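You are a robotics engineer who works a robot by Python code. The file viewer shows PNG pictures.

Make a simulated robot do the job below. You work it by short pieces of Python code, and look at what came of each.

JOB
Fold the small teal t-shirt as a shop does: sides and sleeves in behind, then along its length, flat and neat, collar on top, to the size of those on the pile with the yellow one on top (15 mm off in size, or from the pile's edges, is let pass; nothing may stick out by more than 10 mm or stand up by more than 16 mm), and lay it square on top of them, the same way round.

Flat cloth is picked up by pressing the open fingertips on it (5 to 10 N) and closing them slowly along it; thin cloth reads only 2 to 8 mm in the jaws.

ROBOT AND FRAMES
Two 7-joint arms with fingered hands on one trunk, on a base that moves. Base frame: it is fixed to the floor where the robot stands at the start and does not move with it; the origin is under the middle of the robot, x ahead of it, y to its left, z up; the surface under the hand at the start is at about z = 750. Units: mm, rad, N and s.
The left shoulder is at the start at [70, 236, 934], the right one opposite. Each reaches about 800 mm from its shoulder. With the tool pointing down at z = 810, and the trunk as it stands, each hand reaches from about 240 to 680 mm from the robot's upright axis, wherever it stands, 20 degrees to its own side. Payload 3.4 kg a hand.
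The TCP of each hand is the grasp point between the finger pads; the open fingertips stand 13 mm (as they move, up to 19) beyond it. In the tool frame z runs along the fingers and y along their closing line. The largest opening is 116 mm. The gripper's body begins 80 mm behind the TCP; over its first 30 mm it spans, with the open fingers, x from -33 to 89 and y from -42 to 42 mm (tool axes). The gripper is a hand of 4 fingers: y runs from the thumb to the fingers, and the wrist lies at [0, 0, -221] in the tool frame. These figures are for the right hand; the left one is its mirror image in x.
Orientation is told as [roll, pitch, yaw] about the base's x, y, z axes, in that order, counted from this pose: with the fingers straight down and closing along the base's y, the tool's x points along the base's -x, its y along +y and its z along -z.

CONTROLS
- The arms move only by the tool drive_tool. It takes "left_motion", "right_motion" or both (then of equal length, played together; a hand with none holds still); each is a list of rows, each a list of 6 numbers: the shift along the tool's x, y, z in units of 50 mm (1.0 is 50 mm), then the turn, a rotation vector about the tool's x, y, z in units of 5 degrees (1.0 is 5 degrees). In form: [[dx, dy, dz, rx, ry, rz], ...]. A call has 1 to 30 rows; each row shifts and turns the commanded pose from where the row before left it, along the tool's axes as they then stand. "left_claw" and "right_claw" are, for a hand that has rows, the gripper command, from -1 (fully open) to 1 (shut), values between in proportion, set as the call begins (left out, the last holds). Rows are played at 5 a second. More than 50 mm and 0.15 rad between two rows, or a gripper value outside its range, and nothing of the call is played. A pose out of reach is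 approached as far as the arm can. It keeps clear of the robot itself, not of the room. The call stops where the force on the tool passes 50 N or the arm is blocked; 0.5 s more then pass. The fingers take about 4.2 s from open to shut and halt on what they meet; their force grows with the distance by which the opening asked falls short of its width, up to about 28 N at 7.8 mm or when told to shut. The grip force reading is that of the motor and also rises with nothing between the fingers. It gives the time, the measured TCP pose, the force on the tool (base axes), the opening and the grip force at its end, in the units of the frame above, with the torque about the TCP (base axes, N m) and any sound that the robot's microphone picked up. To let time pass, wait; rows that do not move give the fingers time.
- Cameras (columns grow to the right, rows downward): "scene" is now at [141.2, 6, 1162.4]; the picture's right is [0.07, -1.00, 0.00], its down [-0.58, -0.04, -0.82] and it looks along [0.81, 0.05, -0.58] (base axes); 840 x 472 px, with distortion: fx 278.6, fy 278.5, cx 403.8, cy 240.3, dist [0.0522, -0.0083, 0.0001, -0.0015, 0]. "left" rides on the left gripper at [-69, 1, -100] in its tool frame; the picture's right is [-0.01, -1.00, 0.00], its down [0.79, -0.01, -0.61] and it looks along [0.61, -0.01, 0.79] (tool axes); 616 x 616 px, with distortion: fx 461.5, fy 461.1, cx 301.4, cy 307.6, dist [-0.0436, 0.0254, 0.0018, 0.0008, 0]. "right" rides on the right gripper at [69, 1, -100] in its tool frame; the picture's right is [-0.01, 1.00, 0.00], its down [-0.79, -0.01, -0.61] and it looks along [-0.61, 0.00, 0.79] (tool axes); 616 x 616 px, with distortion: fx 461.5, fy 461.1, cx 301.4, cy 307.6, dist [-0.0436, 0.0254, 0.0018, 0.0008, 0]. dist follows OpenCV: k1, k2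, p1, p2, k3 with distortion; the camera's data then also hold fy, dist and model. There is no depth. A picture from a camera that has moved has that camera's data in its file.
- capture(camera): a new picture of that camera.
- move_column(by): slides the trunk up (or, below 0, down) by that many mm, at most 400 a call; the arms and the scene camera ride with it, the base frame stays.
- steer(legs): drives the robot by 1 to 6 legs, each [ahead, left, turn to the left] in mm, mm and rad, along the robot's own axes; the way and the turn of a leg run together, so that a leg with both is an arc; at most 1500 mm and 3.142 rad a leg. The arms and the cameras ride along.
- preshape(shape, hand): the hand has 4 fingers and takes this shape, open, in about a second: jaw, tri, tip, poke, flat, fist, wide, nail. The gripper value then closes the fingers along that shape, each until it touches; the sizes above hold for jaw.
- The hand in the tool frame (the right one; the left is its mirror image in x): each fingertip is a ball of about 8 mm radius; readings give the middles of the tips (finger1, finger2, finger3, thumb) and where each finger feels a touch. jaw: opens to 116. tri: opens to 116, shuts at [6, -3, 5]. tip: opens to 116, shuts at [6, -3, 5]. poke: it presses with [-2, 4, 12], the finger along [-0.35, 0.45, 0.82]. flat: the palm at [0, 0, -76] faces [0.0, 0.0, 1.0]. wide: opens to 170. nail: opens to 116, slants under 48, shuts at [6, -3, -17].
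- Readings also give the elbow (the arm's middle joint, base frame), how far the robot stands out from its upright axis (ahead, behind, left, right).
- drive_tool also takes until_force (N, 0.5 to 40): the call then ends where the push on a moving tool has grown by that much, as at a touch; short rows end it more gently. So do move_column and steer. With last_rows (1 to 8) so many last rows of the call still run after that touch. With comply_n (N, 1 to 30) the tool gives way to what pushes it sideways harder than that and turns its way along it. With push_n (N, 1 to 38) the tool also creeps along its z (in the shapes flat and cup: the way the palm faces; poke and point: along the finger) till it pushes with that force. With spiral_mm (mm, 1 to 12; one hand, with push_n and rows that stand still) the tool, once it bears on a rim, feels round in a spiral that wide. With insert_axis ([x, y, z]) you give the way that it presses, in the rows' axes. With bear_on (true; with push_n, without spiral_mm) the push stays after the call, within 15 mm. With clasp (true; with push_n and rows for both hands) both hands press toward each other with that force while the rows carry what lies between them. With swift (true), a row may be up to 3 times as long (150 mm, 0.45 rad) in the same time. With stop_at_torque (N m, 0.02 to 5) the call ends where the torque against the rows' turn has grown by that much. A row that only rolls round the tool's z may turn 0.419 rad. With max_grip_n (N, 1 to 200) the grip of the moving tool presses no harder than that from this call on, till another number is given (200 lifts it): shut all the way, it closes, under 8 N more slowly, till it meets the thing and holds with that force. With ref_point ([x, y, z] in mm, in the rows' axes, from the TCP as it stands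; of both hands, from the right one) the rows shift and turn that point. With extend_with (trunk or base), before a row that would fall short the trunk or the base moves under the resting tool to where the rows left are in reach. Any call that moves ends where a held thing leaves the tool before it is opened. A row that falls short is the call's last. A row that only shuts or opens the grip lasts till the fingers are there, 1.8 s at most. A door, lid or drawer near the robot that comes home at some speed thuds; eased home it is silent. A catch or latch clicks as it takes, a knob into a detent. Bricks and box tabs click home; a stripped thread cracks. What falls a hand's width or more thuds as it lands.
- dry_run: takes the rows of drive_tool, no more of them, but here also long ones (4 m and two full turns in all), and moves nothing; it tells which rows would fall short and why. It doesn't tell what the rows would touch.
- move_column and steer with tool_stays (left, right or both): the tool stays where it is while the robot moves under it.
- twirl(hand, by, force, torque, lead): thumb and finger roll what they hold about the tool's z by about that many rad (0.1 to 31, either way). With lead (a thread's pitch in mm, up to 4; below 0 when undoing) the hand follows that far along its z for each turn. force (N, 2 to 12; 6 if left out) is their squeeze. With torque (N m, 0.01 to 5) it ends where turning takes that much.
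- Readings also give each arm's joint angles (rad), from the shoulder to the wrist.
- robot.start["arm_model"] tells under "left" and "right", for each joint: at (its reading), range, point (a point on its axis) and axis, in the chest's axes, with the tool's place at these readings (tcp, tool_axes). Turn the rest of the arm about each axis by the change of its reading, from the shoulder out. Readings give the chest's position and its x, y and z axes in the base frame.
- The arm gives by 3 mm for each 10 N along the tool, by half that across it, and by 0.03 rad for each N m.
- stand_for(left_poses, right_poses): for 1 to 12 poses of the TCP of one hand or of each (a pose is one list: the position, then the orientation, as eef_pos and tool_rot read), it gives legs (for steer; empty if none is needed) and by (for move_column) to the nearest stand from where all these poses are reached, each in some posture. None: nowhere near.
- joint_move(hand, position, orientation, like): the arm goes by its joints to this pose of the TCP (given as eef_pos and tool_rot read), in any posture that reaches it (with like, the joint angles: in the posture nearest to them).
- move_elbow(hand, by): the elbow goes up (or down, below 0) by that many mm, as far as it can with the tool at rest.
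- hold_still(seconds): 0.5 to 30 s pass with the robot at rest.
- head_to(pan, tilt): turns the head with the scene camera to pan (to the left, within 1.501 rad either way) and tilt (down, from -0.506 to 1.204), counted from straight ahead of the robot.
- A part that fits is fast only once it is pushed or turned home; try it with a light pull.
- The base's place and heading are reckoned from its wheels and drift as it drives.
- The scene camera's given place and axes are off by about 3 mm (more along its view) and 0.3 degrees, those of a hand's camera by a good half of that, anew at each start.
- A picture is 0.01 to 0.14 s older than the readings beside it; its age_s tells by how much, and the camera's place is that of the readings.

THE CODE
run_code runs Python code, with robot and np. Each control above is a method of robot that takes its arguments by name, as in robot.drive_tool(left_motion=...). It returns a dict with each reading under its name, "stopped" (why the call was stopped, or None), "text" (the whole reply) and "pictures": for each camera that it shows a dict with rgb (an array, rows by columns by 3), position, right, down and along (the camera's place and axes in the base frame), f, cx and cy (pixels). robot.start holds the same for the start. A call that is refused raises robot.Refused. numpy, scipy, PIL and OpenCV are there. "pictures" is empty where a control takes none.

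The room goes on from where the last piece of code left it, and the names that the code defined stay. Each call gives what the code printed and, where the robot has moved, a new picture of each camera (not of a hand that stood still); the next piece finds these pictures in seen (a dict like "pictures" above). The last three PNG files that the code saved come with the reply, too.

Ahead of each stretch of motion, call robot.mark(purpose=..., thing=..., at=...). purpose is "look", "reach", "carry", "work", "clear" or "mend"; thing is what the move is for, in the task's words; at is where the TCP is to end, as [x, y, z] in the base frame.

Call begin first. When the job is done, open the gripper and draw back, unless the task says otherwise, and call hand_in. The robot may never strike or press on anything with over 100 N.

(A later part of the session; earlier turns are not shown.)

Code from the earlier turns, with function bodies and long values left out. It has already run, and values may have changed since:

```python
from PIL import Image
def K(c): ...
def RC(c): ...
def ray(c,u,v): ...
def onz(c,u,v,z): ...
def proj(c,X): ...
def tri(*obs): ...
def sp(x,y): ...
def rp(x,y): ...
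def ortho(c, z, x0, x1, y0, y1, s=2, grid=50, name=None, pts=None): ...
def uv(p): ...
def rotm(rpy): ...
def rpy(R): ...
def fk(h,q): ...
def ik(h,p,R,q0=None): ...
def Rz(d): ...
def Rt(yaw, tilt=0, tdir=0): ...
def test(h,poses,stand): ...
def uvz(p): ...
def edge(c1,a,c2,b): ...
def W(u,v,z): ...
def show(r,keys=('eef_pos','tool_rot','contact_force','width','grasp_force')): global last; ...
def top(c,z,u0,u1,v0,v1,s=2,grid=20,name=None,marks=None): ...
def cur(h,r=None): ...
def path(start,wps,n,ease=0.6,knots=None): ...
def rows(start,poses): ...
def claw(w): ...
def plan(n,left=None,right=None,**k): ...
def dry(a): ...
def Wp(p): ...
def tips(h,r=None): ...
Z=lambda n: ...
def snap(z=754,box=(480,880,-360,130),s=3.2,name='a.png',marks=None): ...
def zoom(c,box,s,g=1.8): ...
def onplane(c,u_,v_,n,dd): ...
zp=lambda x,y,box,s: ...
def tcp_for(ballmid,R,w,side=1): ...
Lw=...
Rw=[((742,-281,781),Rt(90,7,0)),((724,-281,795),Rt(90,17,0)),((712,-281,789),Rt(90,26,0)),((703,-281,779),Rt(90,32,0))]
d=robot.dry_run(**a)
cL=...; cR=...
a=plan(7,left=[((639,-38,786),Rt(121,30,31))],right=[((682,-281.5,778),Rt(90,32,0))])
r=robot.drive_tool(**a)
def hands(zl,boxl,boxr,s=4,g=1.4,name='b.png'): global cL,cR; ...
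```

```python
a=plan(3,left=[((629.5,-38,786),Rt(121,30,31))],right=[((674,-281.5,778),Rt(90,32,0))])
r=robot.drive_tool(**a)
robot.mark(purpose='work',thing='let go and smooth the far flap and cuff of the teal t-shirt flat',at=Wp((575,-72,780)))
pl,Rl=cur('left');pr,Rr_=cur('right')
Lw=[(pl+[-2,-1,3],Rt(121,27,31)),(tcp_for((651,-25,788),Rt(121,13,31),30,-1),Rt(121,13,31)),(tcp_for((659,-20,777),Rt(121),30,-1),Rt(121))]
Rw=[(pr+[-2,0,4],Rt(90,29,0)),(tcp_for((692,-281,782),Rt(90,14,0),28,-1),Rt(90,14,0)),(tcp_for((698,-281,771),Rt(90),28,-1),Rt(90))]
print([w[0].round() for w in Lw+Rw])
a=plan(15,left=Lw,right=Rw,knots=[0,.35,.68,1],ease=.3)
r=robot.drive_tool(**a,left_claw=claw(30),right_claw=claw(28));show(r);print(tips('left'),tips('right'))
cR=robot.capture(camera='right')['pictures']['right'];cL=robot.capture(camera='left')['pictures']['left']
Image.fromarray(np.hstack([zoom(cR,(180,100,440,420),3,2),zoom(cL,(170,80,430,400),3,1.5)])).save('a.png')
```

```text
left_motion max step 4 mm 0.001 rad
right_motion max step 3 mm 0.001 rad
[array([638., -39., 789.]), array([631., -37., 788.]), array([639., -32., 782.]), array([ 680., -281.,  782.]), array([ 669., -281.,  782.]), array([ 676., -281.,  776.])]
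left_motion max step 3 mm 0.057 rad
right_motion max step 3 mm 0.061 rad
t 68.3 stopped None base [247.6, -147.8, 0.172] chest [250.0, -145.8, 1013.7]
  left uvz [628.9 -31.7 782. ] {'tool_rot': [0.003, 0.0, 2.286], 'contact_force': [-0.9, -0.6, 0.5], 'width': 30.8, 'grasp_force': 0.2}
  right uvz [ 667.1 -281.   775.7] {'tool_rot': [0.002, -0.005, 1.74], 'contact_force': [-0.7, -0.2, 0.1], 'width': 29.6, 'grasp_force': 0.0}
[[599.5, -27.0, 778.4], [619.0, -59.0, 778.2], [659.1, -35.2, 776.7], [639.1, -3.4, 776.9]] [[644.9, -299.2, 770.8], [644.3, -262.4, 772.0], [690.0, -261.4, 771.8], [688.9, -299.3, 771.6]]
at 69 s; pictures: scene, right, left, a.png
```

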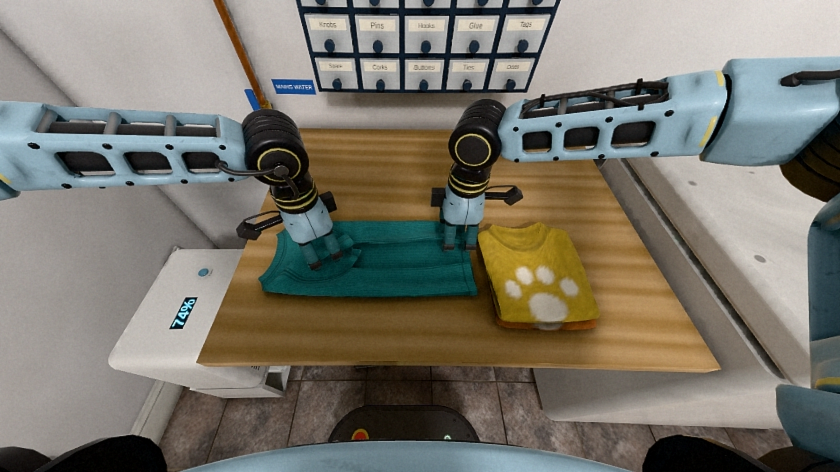

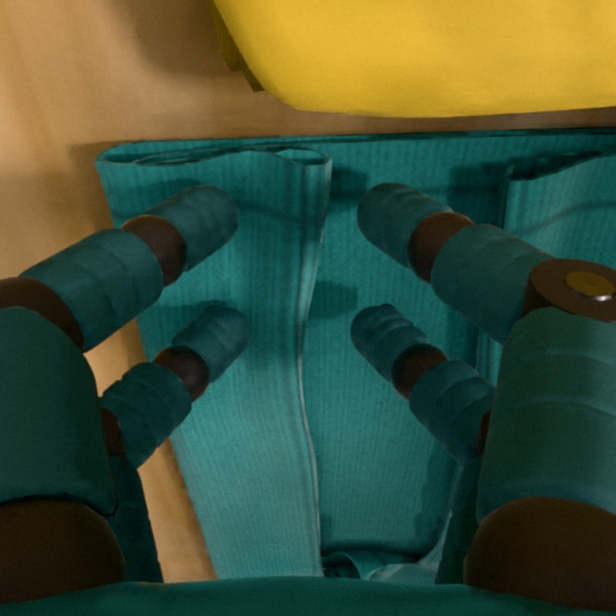

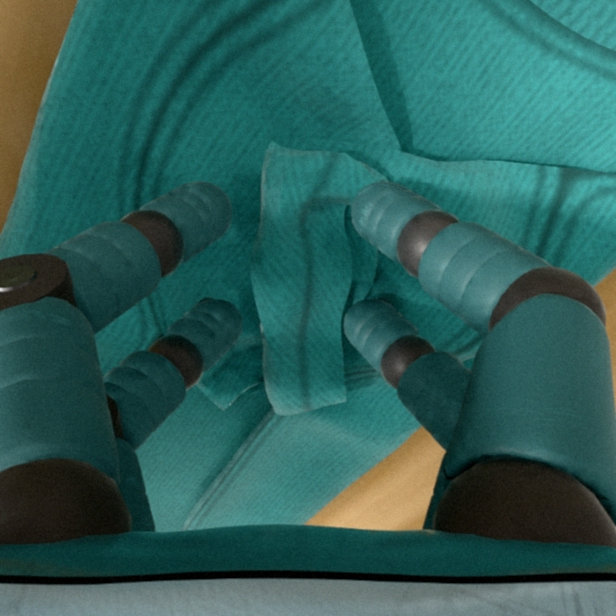

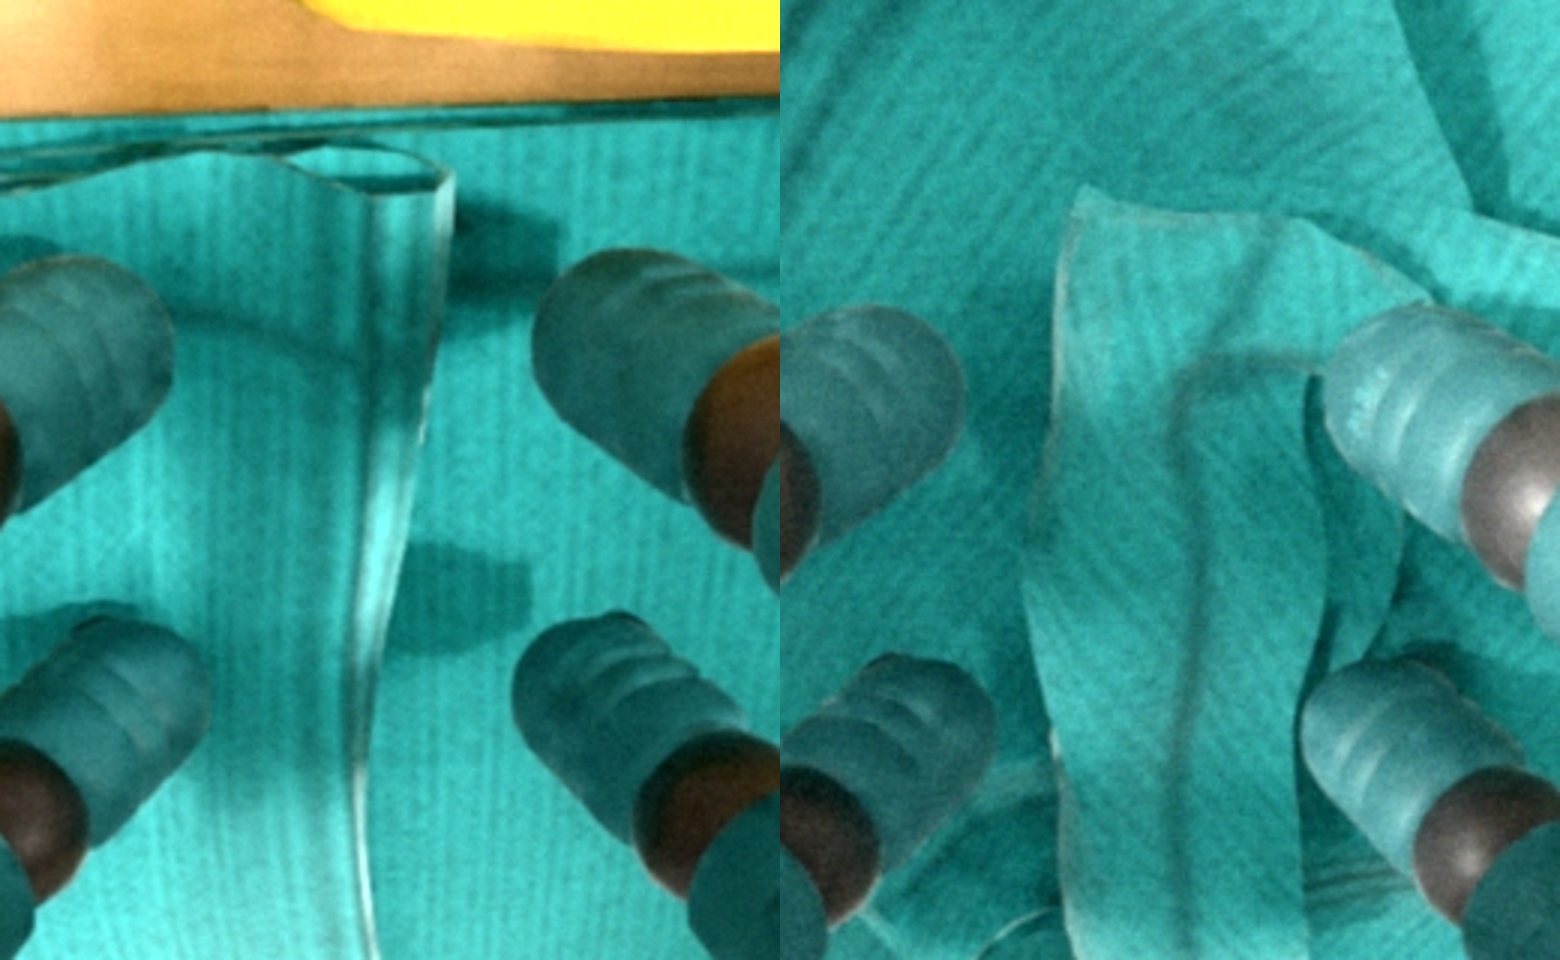

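```python
def drive(**k):
    r=robot.drive_tool(**k);show(r);return r
pl,Rl=cur('left');pr,Rr_=cur('right')
dl=np.array([np.cos(np.radians(210)),np.sin(np.radians(210)),0])
a=plan(13,left=[(pl+dl*35+[0,0,-1],Rt(121)),(pl+dl*72+[0,0,-1],Rt(121))],right=[(pr+[-4,2,22],Rt(88)),(pr+[-25,15,60],Rt(75))],knots=[0,.48,1],ease=.4)
r=drive(**a);c=snap()
```

```text
left_motion max step 7 mm 0.001 rad
right_motion max step 8 mm 0.040 rad
t 72.3 stopped None base [247.6, -147.8, 0.172] chest [249.6, -145.9, 1014.0]
  left uvz [566.1 -67.6 781.5] {'tool_rot': [0.003, 0.0, 2.286], 'contact_force': [-0.4, 0.1, 0.1], 'width': 30.8, 'grasp_force': 0.1}
  right uvz [ 642.8 -266.2  835.3] {'tool_rot': [0.002, 0.004, 1.485], 'contact_force': [0.4, 0.2, 0.0], 'width': 29.6, 'grasp_force': 0.0}
at 72 s; pictures: scene, right, left, a.png
```

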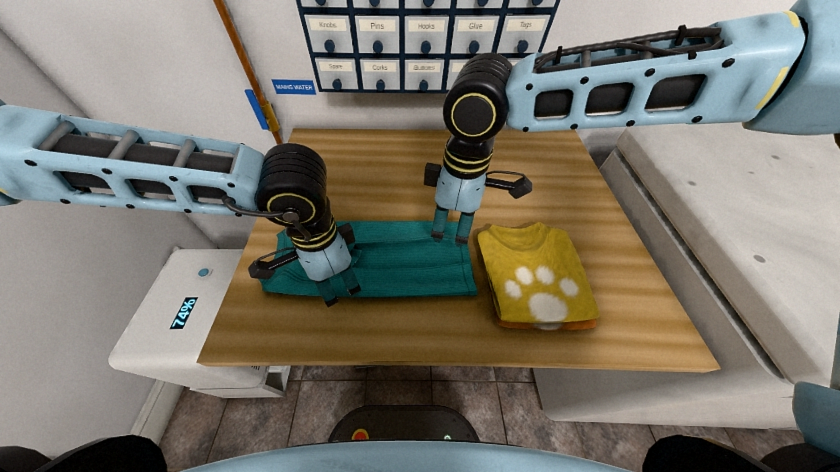

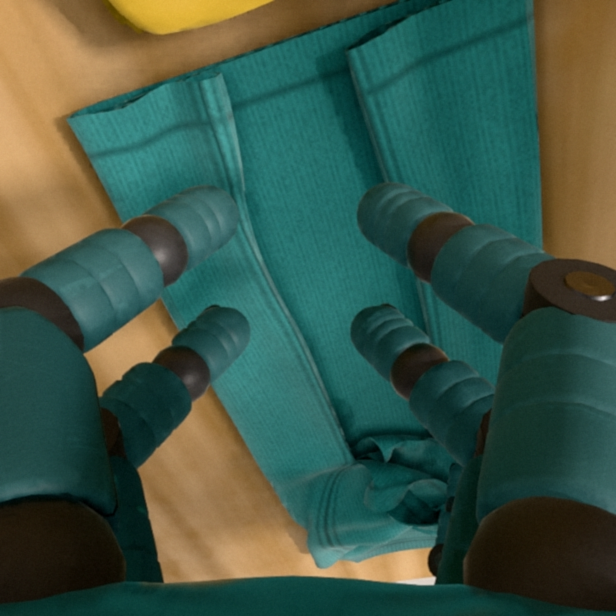

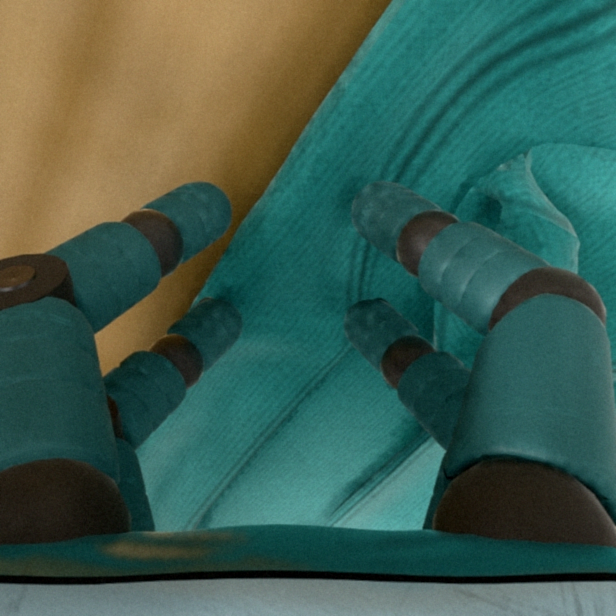

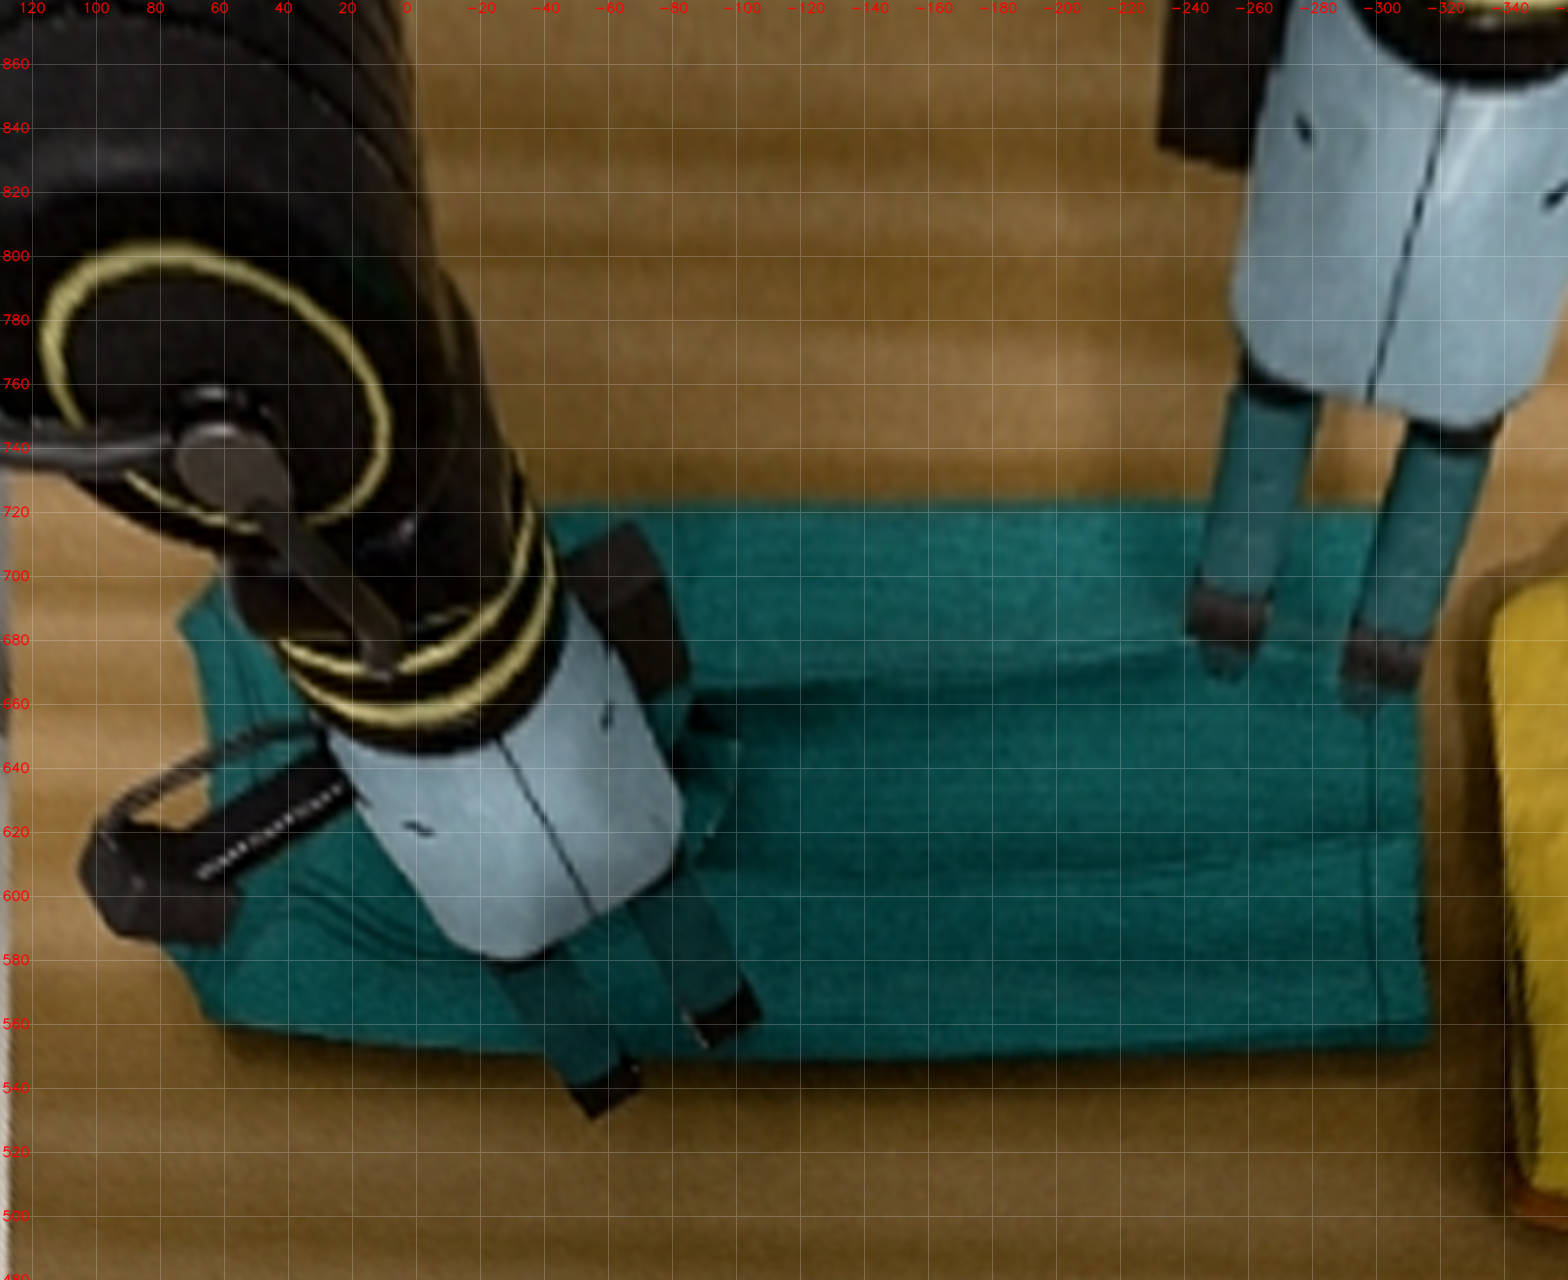

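```python
cR0=robot.capture(camera='right')['pictures']['right'];cL0=robot.capture(camera='left')['pictures']['left']
robot.mark(purpose='clear',thing='far cuff of the teal t-shirt',at=Wp((640,40,850)))
a=plan(8,left=[((572,-58,810),Rt(119)),((640,40,850),Rt(105))],knots=[0,.25,1])
r=drive(**a);c=snap(762,(520,760,-160,110),5)
cL=robot.capture(camera='left')['pictures']['left']
Image.fromarray(np.hstack([zoom(cR0,(290,400,490,580),5,1.6)])).save('b.png')
```

```text
left_motion max step 28 mm 0.052 rad
t 74.5 stopped None base [247.6, -147.8, 0.172] chest [249.6, -145.7, 1013.7]
  left uvz [640.5  40.1 849.9] {'tool_rot': [0.0, 0.005, 2.011], 'contact_force': [-0.8, -0.9, 0.0], 'width': 30.8, 'grasp_force': 0.1}
  right uvz [ 642.9 -266.3  836. ] {'tool_rot': [0.002, 0.004, 1.485], 'contact_force': [0.6, 0.3, 0.0], 'width': 29.6, 'grasp_force': 0.1}
at 74 s; pictures: scene, left, a.png, b.png
```

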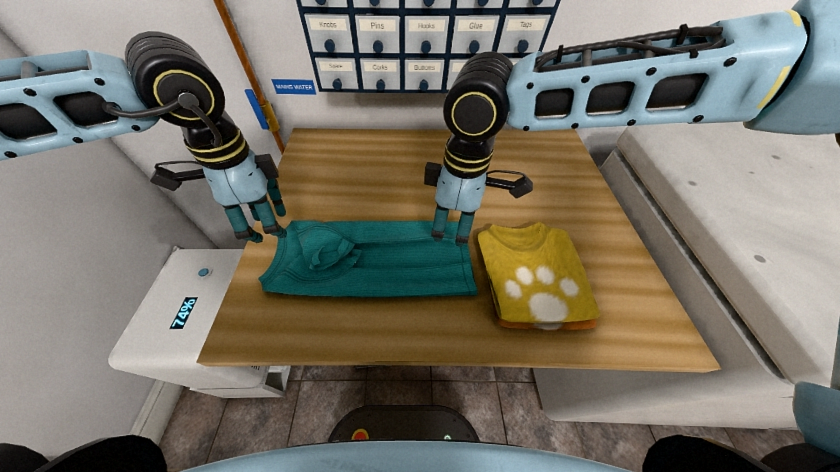

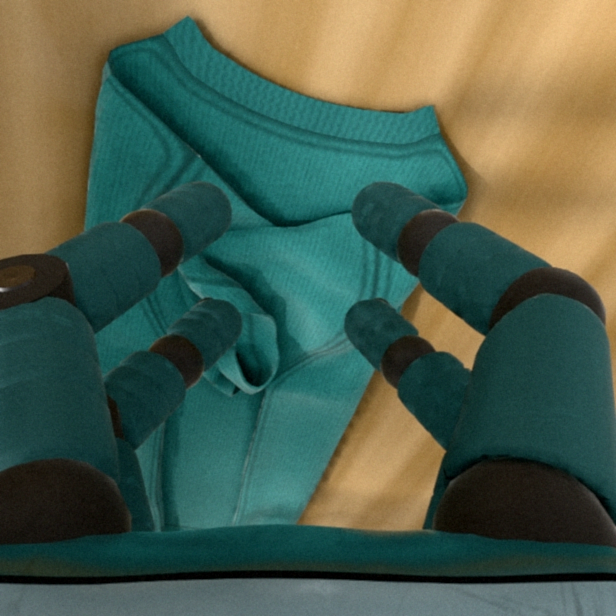

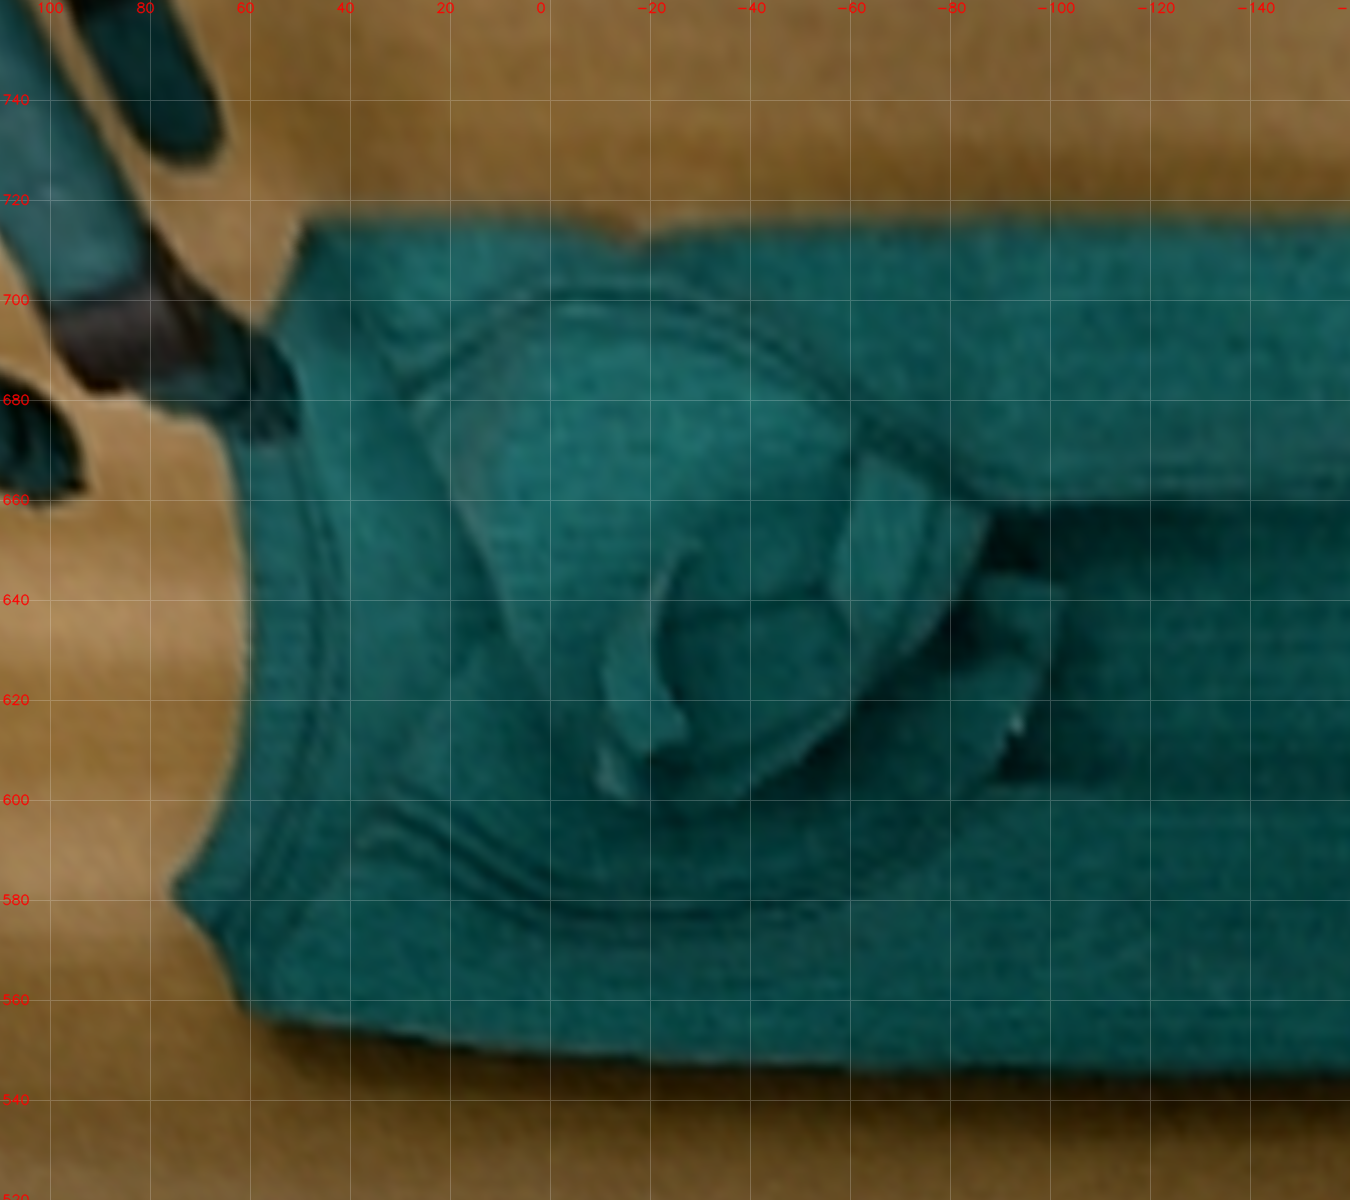

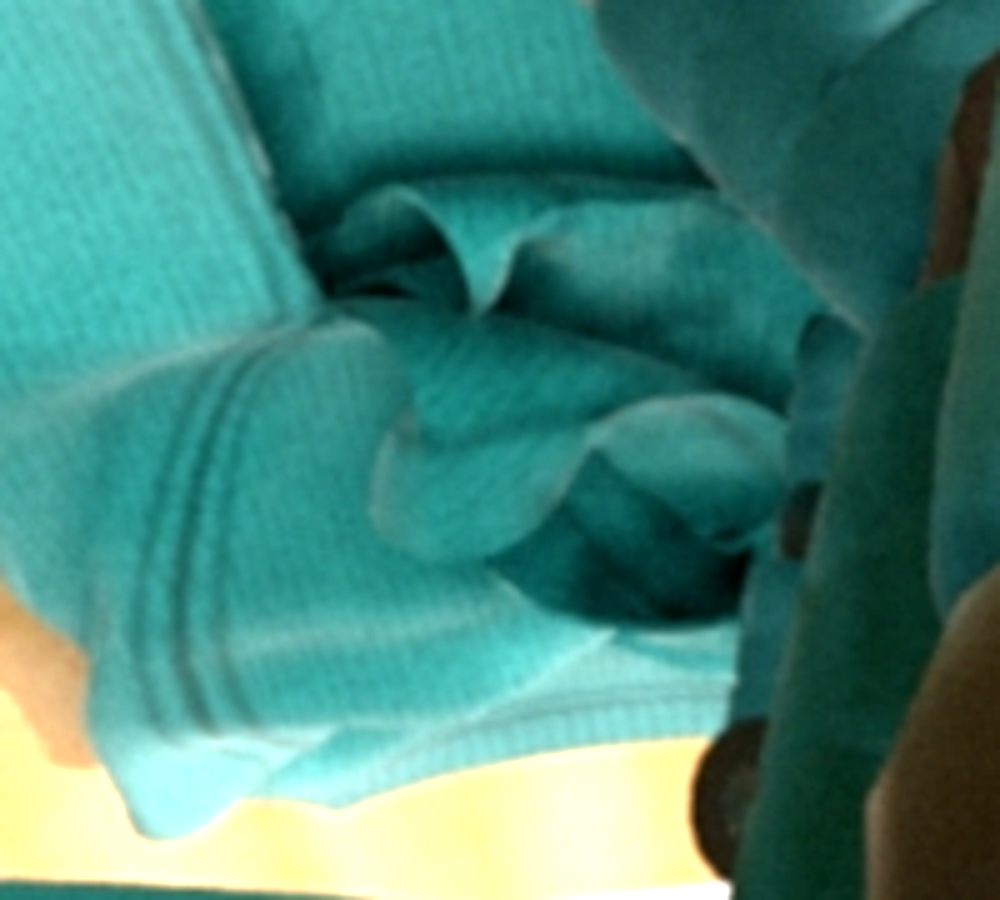

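```python
cL1=cL;cS1=c
Image.fromarray(zoom(cL1,(130,190,400,420),5,1.6)).save('a.png')
Image.fromarray(zoom(cS1,(280,210,380,290),14,1.9)).save('b.png')
Image.fromarray(zoom(cL0,(400,110,616,400),4,1.6)).save('c.png')
for n,cc in (('cL1',cL1),('cS1',cS1),('cR0',cR0),('cL0',cL0)): print(n,uvz(cc['position']))
```

```text
cL1 [621.9 106.8 950.9]
cS1 [ 343.7 -186.3 1215.2]
cR0 [ 625.9 -331.4  936.2]
cL0 [530.6  -8.9 882.9]
at 74 s; pictures: a.png, b.png, c.png
```

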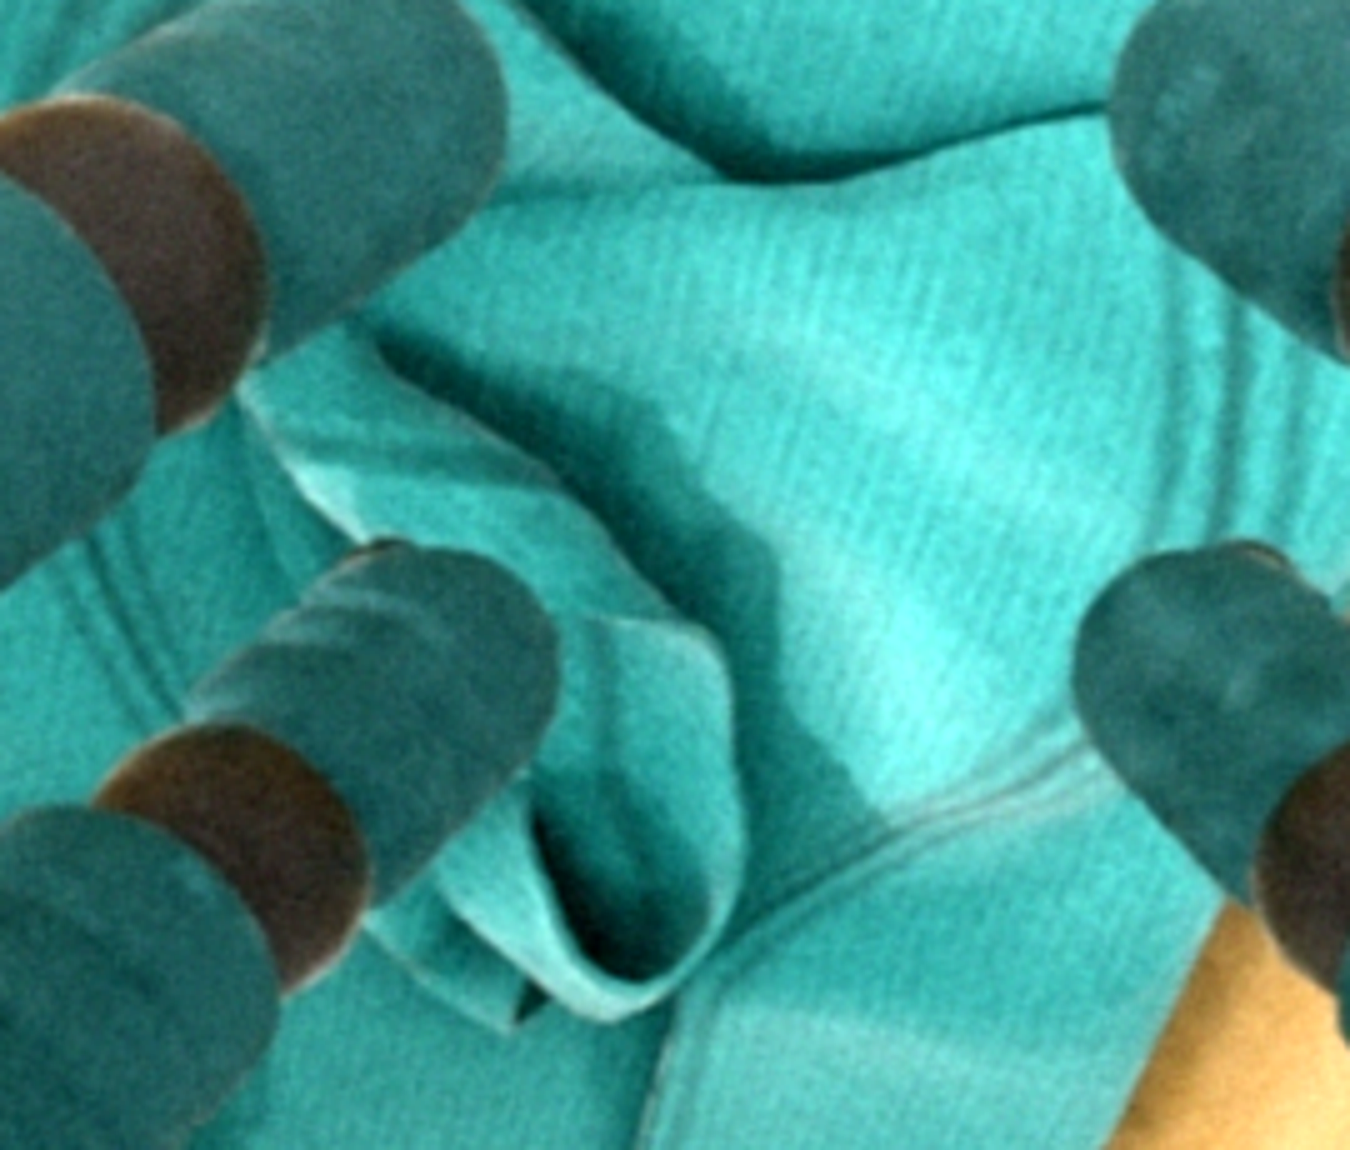

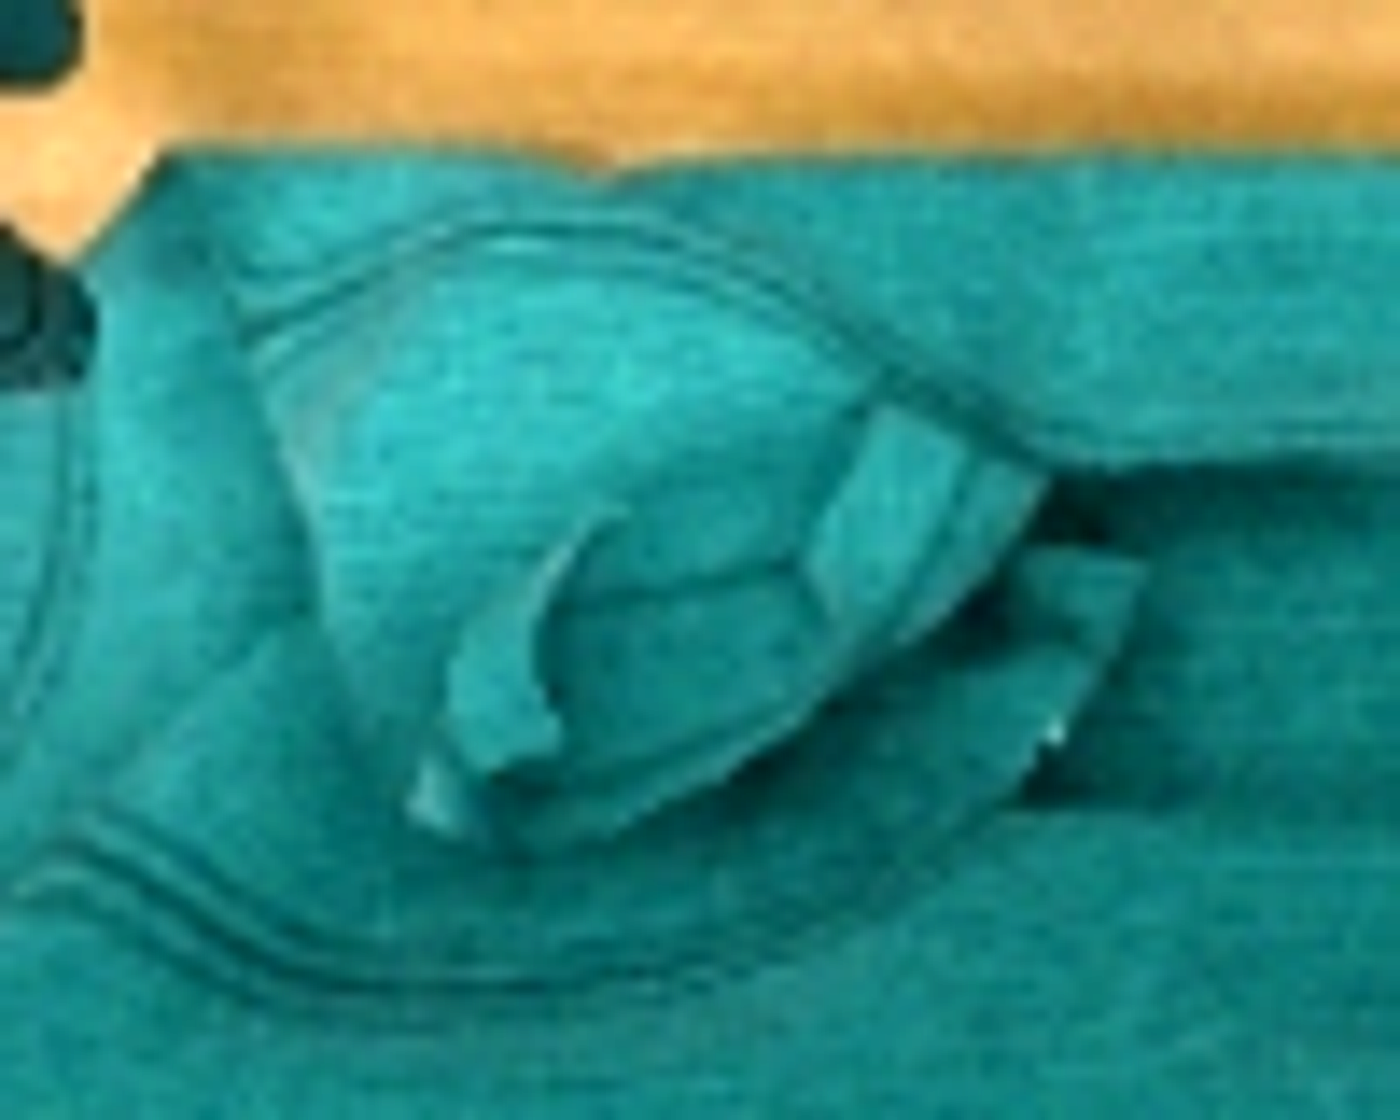

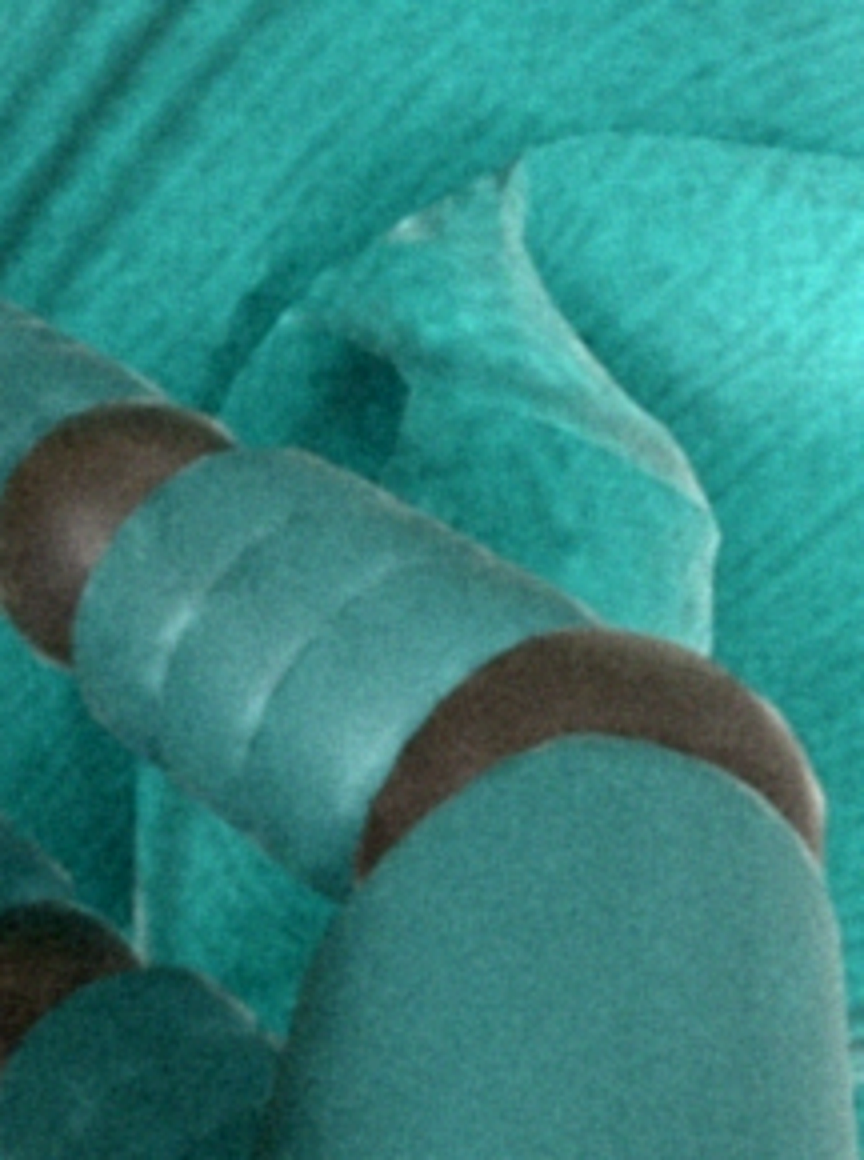

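```python
a1=lambda x,y:(cL1,*zp(x,y,(130,190),5));s1=lambda x,y:(cS1,*zp(x,y,(280,210),14));a0=lambda x,y:(cL0,*zp(x,y,(400,110),4));r0=lambda x,y:(cR0,*zp(x,y,(290,400),5))
def T(*o):
    X,e=tri(*o);return uvz(X),e
print('upper lip',T(a1(712,638),a0(718,540)),T(a1(712,638),s1(625,515)),T(a1(712,638),r0(488,563)))
print('lower corner',T(a1(620,1015),s1(1045,480)),T(a1(620,1015),r0(390,430)),T(a1(735,880),s1(885,405)))
print('near sleeve corner',T(a1(512,1030),s1(1147,568)),T(a1(512,1030),r0(400,187)))
print('armpit',T(a1(680,985),r0(320,315)))
print('tip corner',T(a1(240,380),a0(290,315)),T(a1(240,380),s1(520,850)))
print('seam far',T(a1(1230,330),s1(470,240)))
for z in (765,775,785): print(z,[uv(onz(*a1(*q),z)) for q in [(380,350),(560,490),(712,638),(745,850),(620,1015),(440,900),(240,380)]])
```

```text
upper lip (array([641.4, -28.8, 768.1]), [9.1, 9.1]) (array([645.2, -33.9, 772.3]), [1.7, 1.7]) (array([647.4, -32.9, 775.2]), [1.1, 1.1])
lower corner (array([648.9, -90.2, 773.3]), [0.3, 0.3]) (array([650.8, -80.7, 782.6]), [3.1, 3.1]) (array([658.1, -66.5, 774.5]), [1.9, 1.9])
near sleeve corner (array([ 638.5, -104.1,  766.5]), [0.1, 0.1]) (array([ 642.4, -104.5,  766.5]), [4.0, 4.0])
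armpit (array([657.5, -87.5, 770.2]), [2.3, 2.3])
tip corner (array([596.9, -26.6, 760.4]), [1.2, 1.2]) (array([596.8, -24.9, 761.6]), [0.5, 0.5])
seam far (array([692.9,   2.3, 760.8]), [5.9, 5.9])
765 [array([609.4, -15.4]), array([628.9, -26.7]), array([647.6, -40.9]), array([658.2, -69.4]), array([650.4, -99.6]), array([626.7, -86.3]), array([596.9, -22.2])]
775 [array([610. ,  -8.8]), array([628.5, -19.5]), array([646.3, -32.9]), array([656.2, -59.9]), array([648.9, -88.5]), array([626.5, -75.9]), array([598.3, -15.3])]
785 [array([610.7,  -2.2]), array([628.1, -12.3]), array([644.9, -25. ]), array([654.3, -50.4]), array([647.3, -77.4]), array([626.2, -65.5]), array([599.6,  -8.4])]
at 74 s; pictures: none, as the robot has not moved
```

```python
robot.mark(purpose='mend',thing='smooth the turned-back far cuff flat',at=Wp((590,-70,780)))
Rk=Rt(115,14,205);dl=np.array([np.cos(np.radians(205)),np.sin(np.radians(205)),0]);b0=np.array([669,-34,769.])
Lw=[(tcp_for(b0+[2,8,32],Rk,30,-1),Rk),(tcp_for(b0,Rk,30,-1),Rk)]
a=plan(9,left=Lw,knots=[0,.68,1]);r=drive(**a);print(tips('left'))
cL=robot.capture(camera='left')['pictures']['left'];Image.fromarray(zoom(cL,(150,100,470,440),3,1.5)).save('a.png')
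```

```text
left_motion max step 18 mm 0.063 rad
t 76.7 stopped None base [247.6, -147.8, 0.172] chest [250.0, -145.8, 1013.6]
  left uvz [649.3 -42.8 779.4] {'tool_rot': [0.237, -0.004, 2.182], 'contact_force': [-0.6, -0.3, 0.8], 'width': 30.8, 'grasp_force': 0.0}
  right uvz [ 643.1 -266.6  836. ] {'tool_rot': [0.002, 0.004, 1.485], 'contact_force': [0.6, 0.5, -0.1], 'width': 29.6, 'grasp_force': 0.0}
[[620.5, -35.2, 781.2], [636.5, -69.1, 780.8], [677.3, -50.2, 768.6], [660.8, -16.4, 769.1]]
at 77 s; pictures: scene, left, a.png
```

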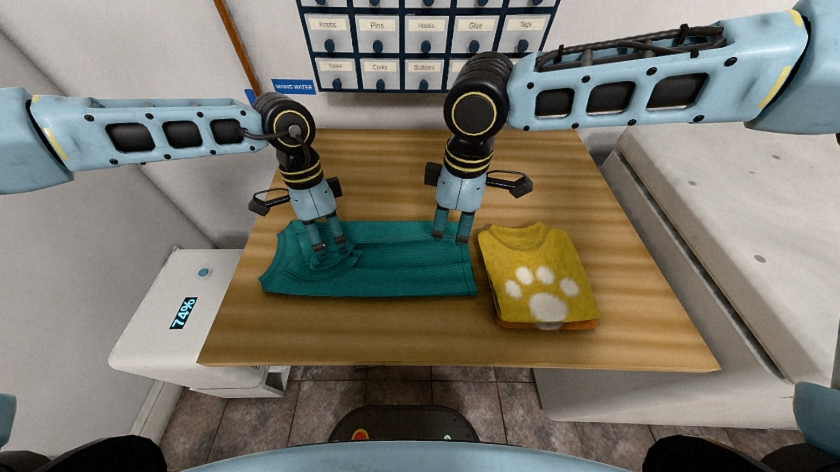

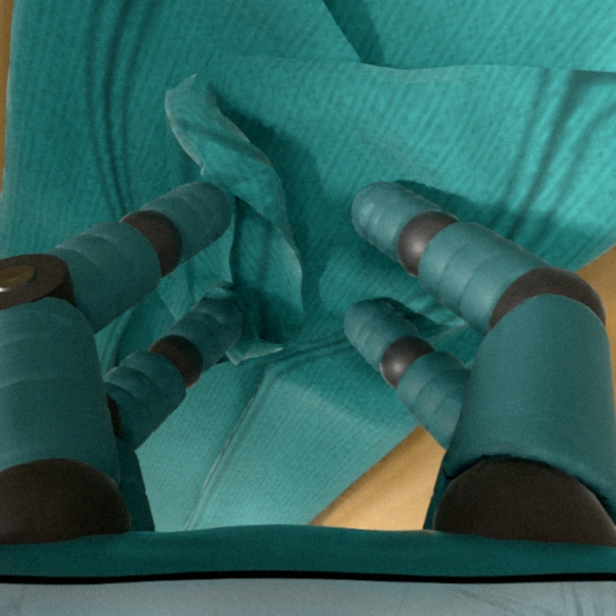

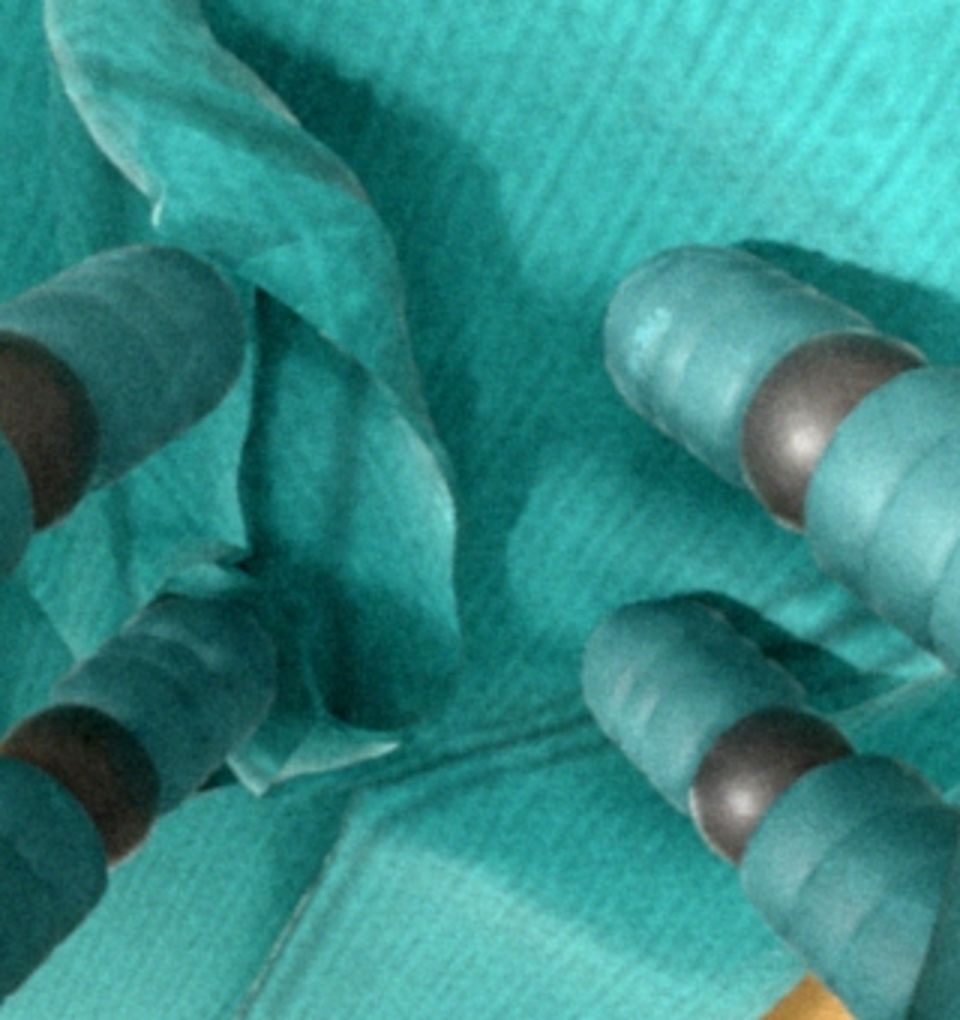

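```python
pl,Rl=cur('left')
a=plan(13,left=[(pl+dl*14+[0,0,-2],Rk),(pl+dl*40+[0,0,-1.5],Rk),(pl+dl*64+[0,0,0],Rk)],knots=[0,.25,.63,1],ease=.3);r=drive(**a)
cL=robot.capture(camera='left')['pictures']['left'];Image.fromarray(zoom(cL,(200,60,616,460),3,1.5)).save('a.png')
```

```text
left_motion max step 6 mm 0.003 rad
t 79.8 stopped None base [247.6, -147.8, 0.172] chest [249.9, -145.9, 1013.6]
  left uvz [592.2 -69.8 779.3] {'tool_rot': [0.25, 0.002, 2.182], 'contact_force': [0.4, 0.3, -0.7], 'width': 30.8, 'grasp_force': 0.1}
  right uvz [ 643.1 -266.6  836. ] {'tool_rot': [0.002, 0.004, 1.485], 'contact_force': [0.6, 0.5, -0.2], 'width': 29.6, 'grasp_force': 0.0}
at 80 s; pictures: scene, left, a.png
```

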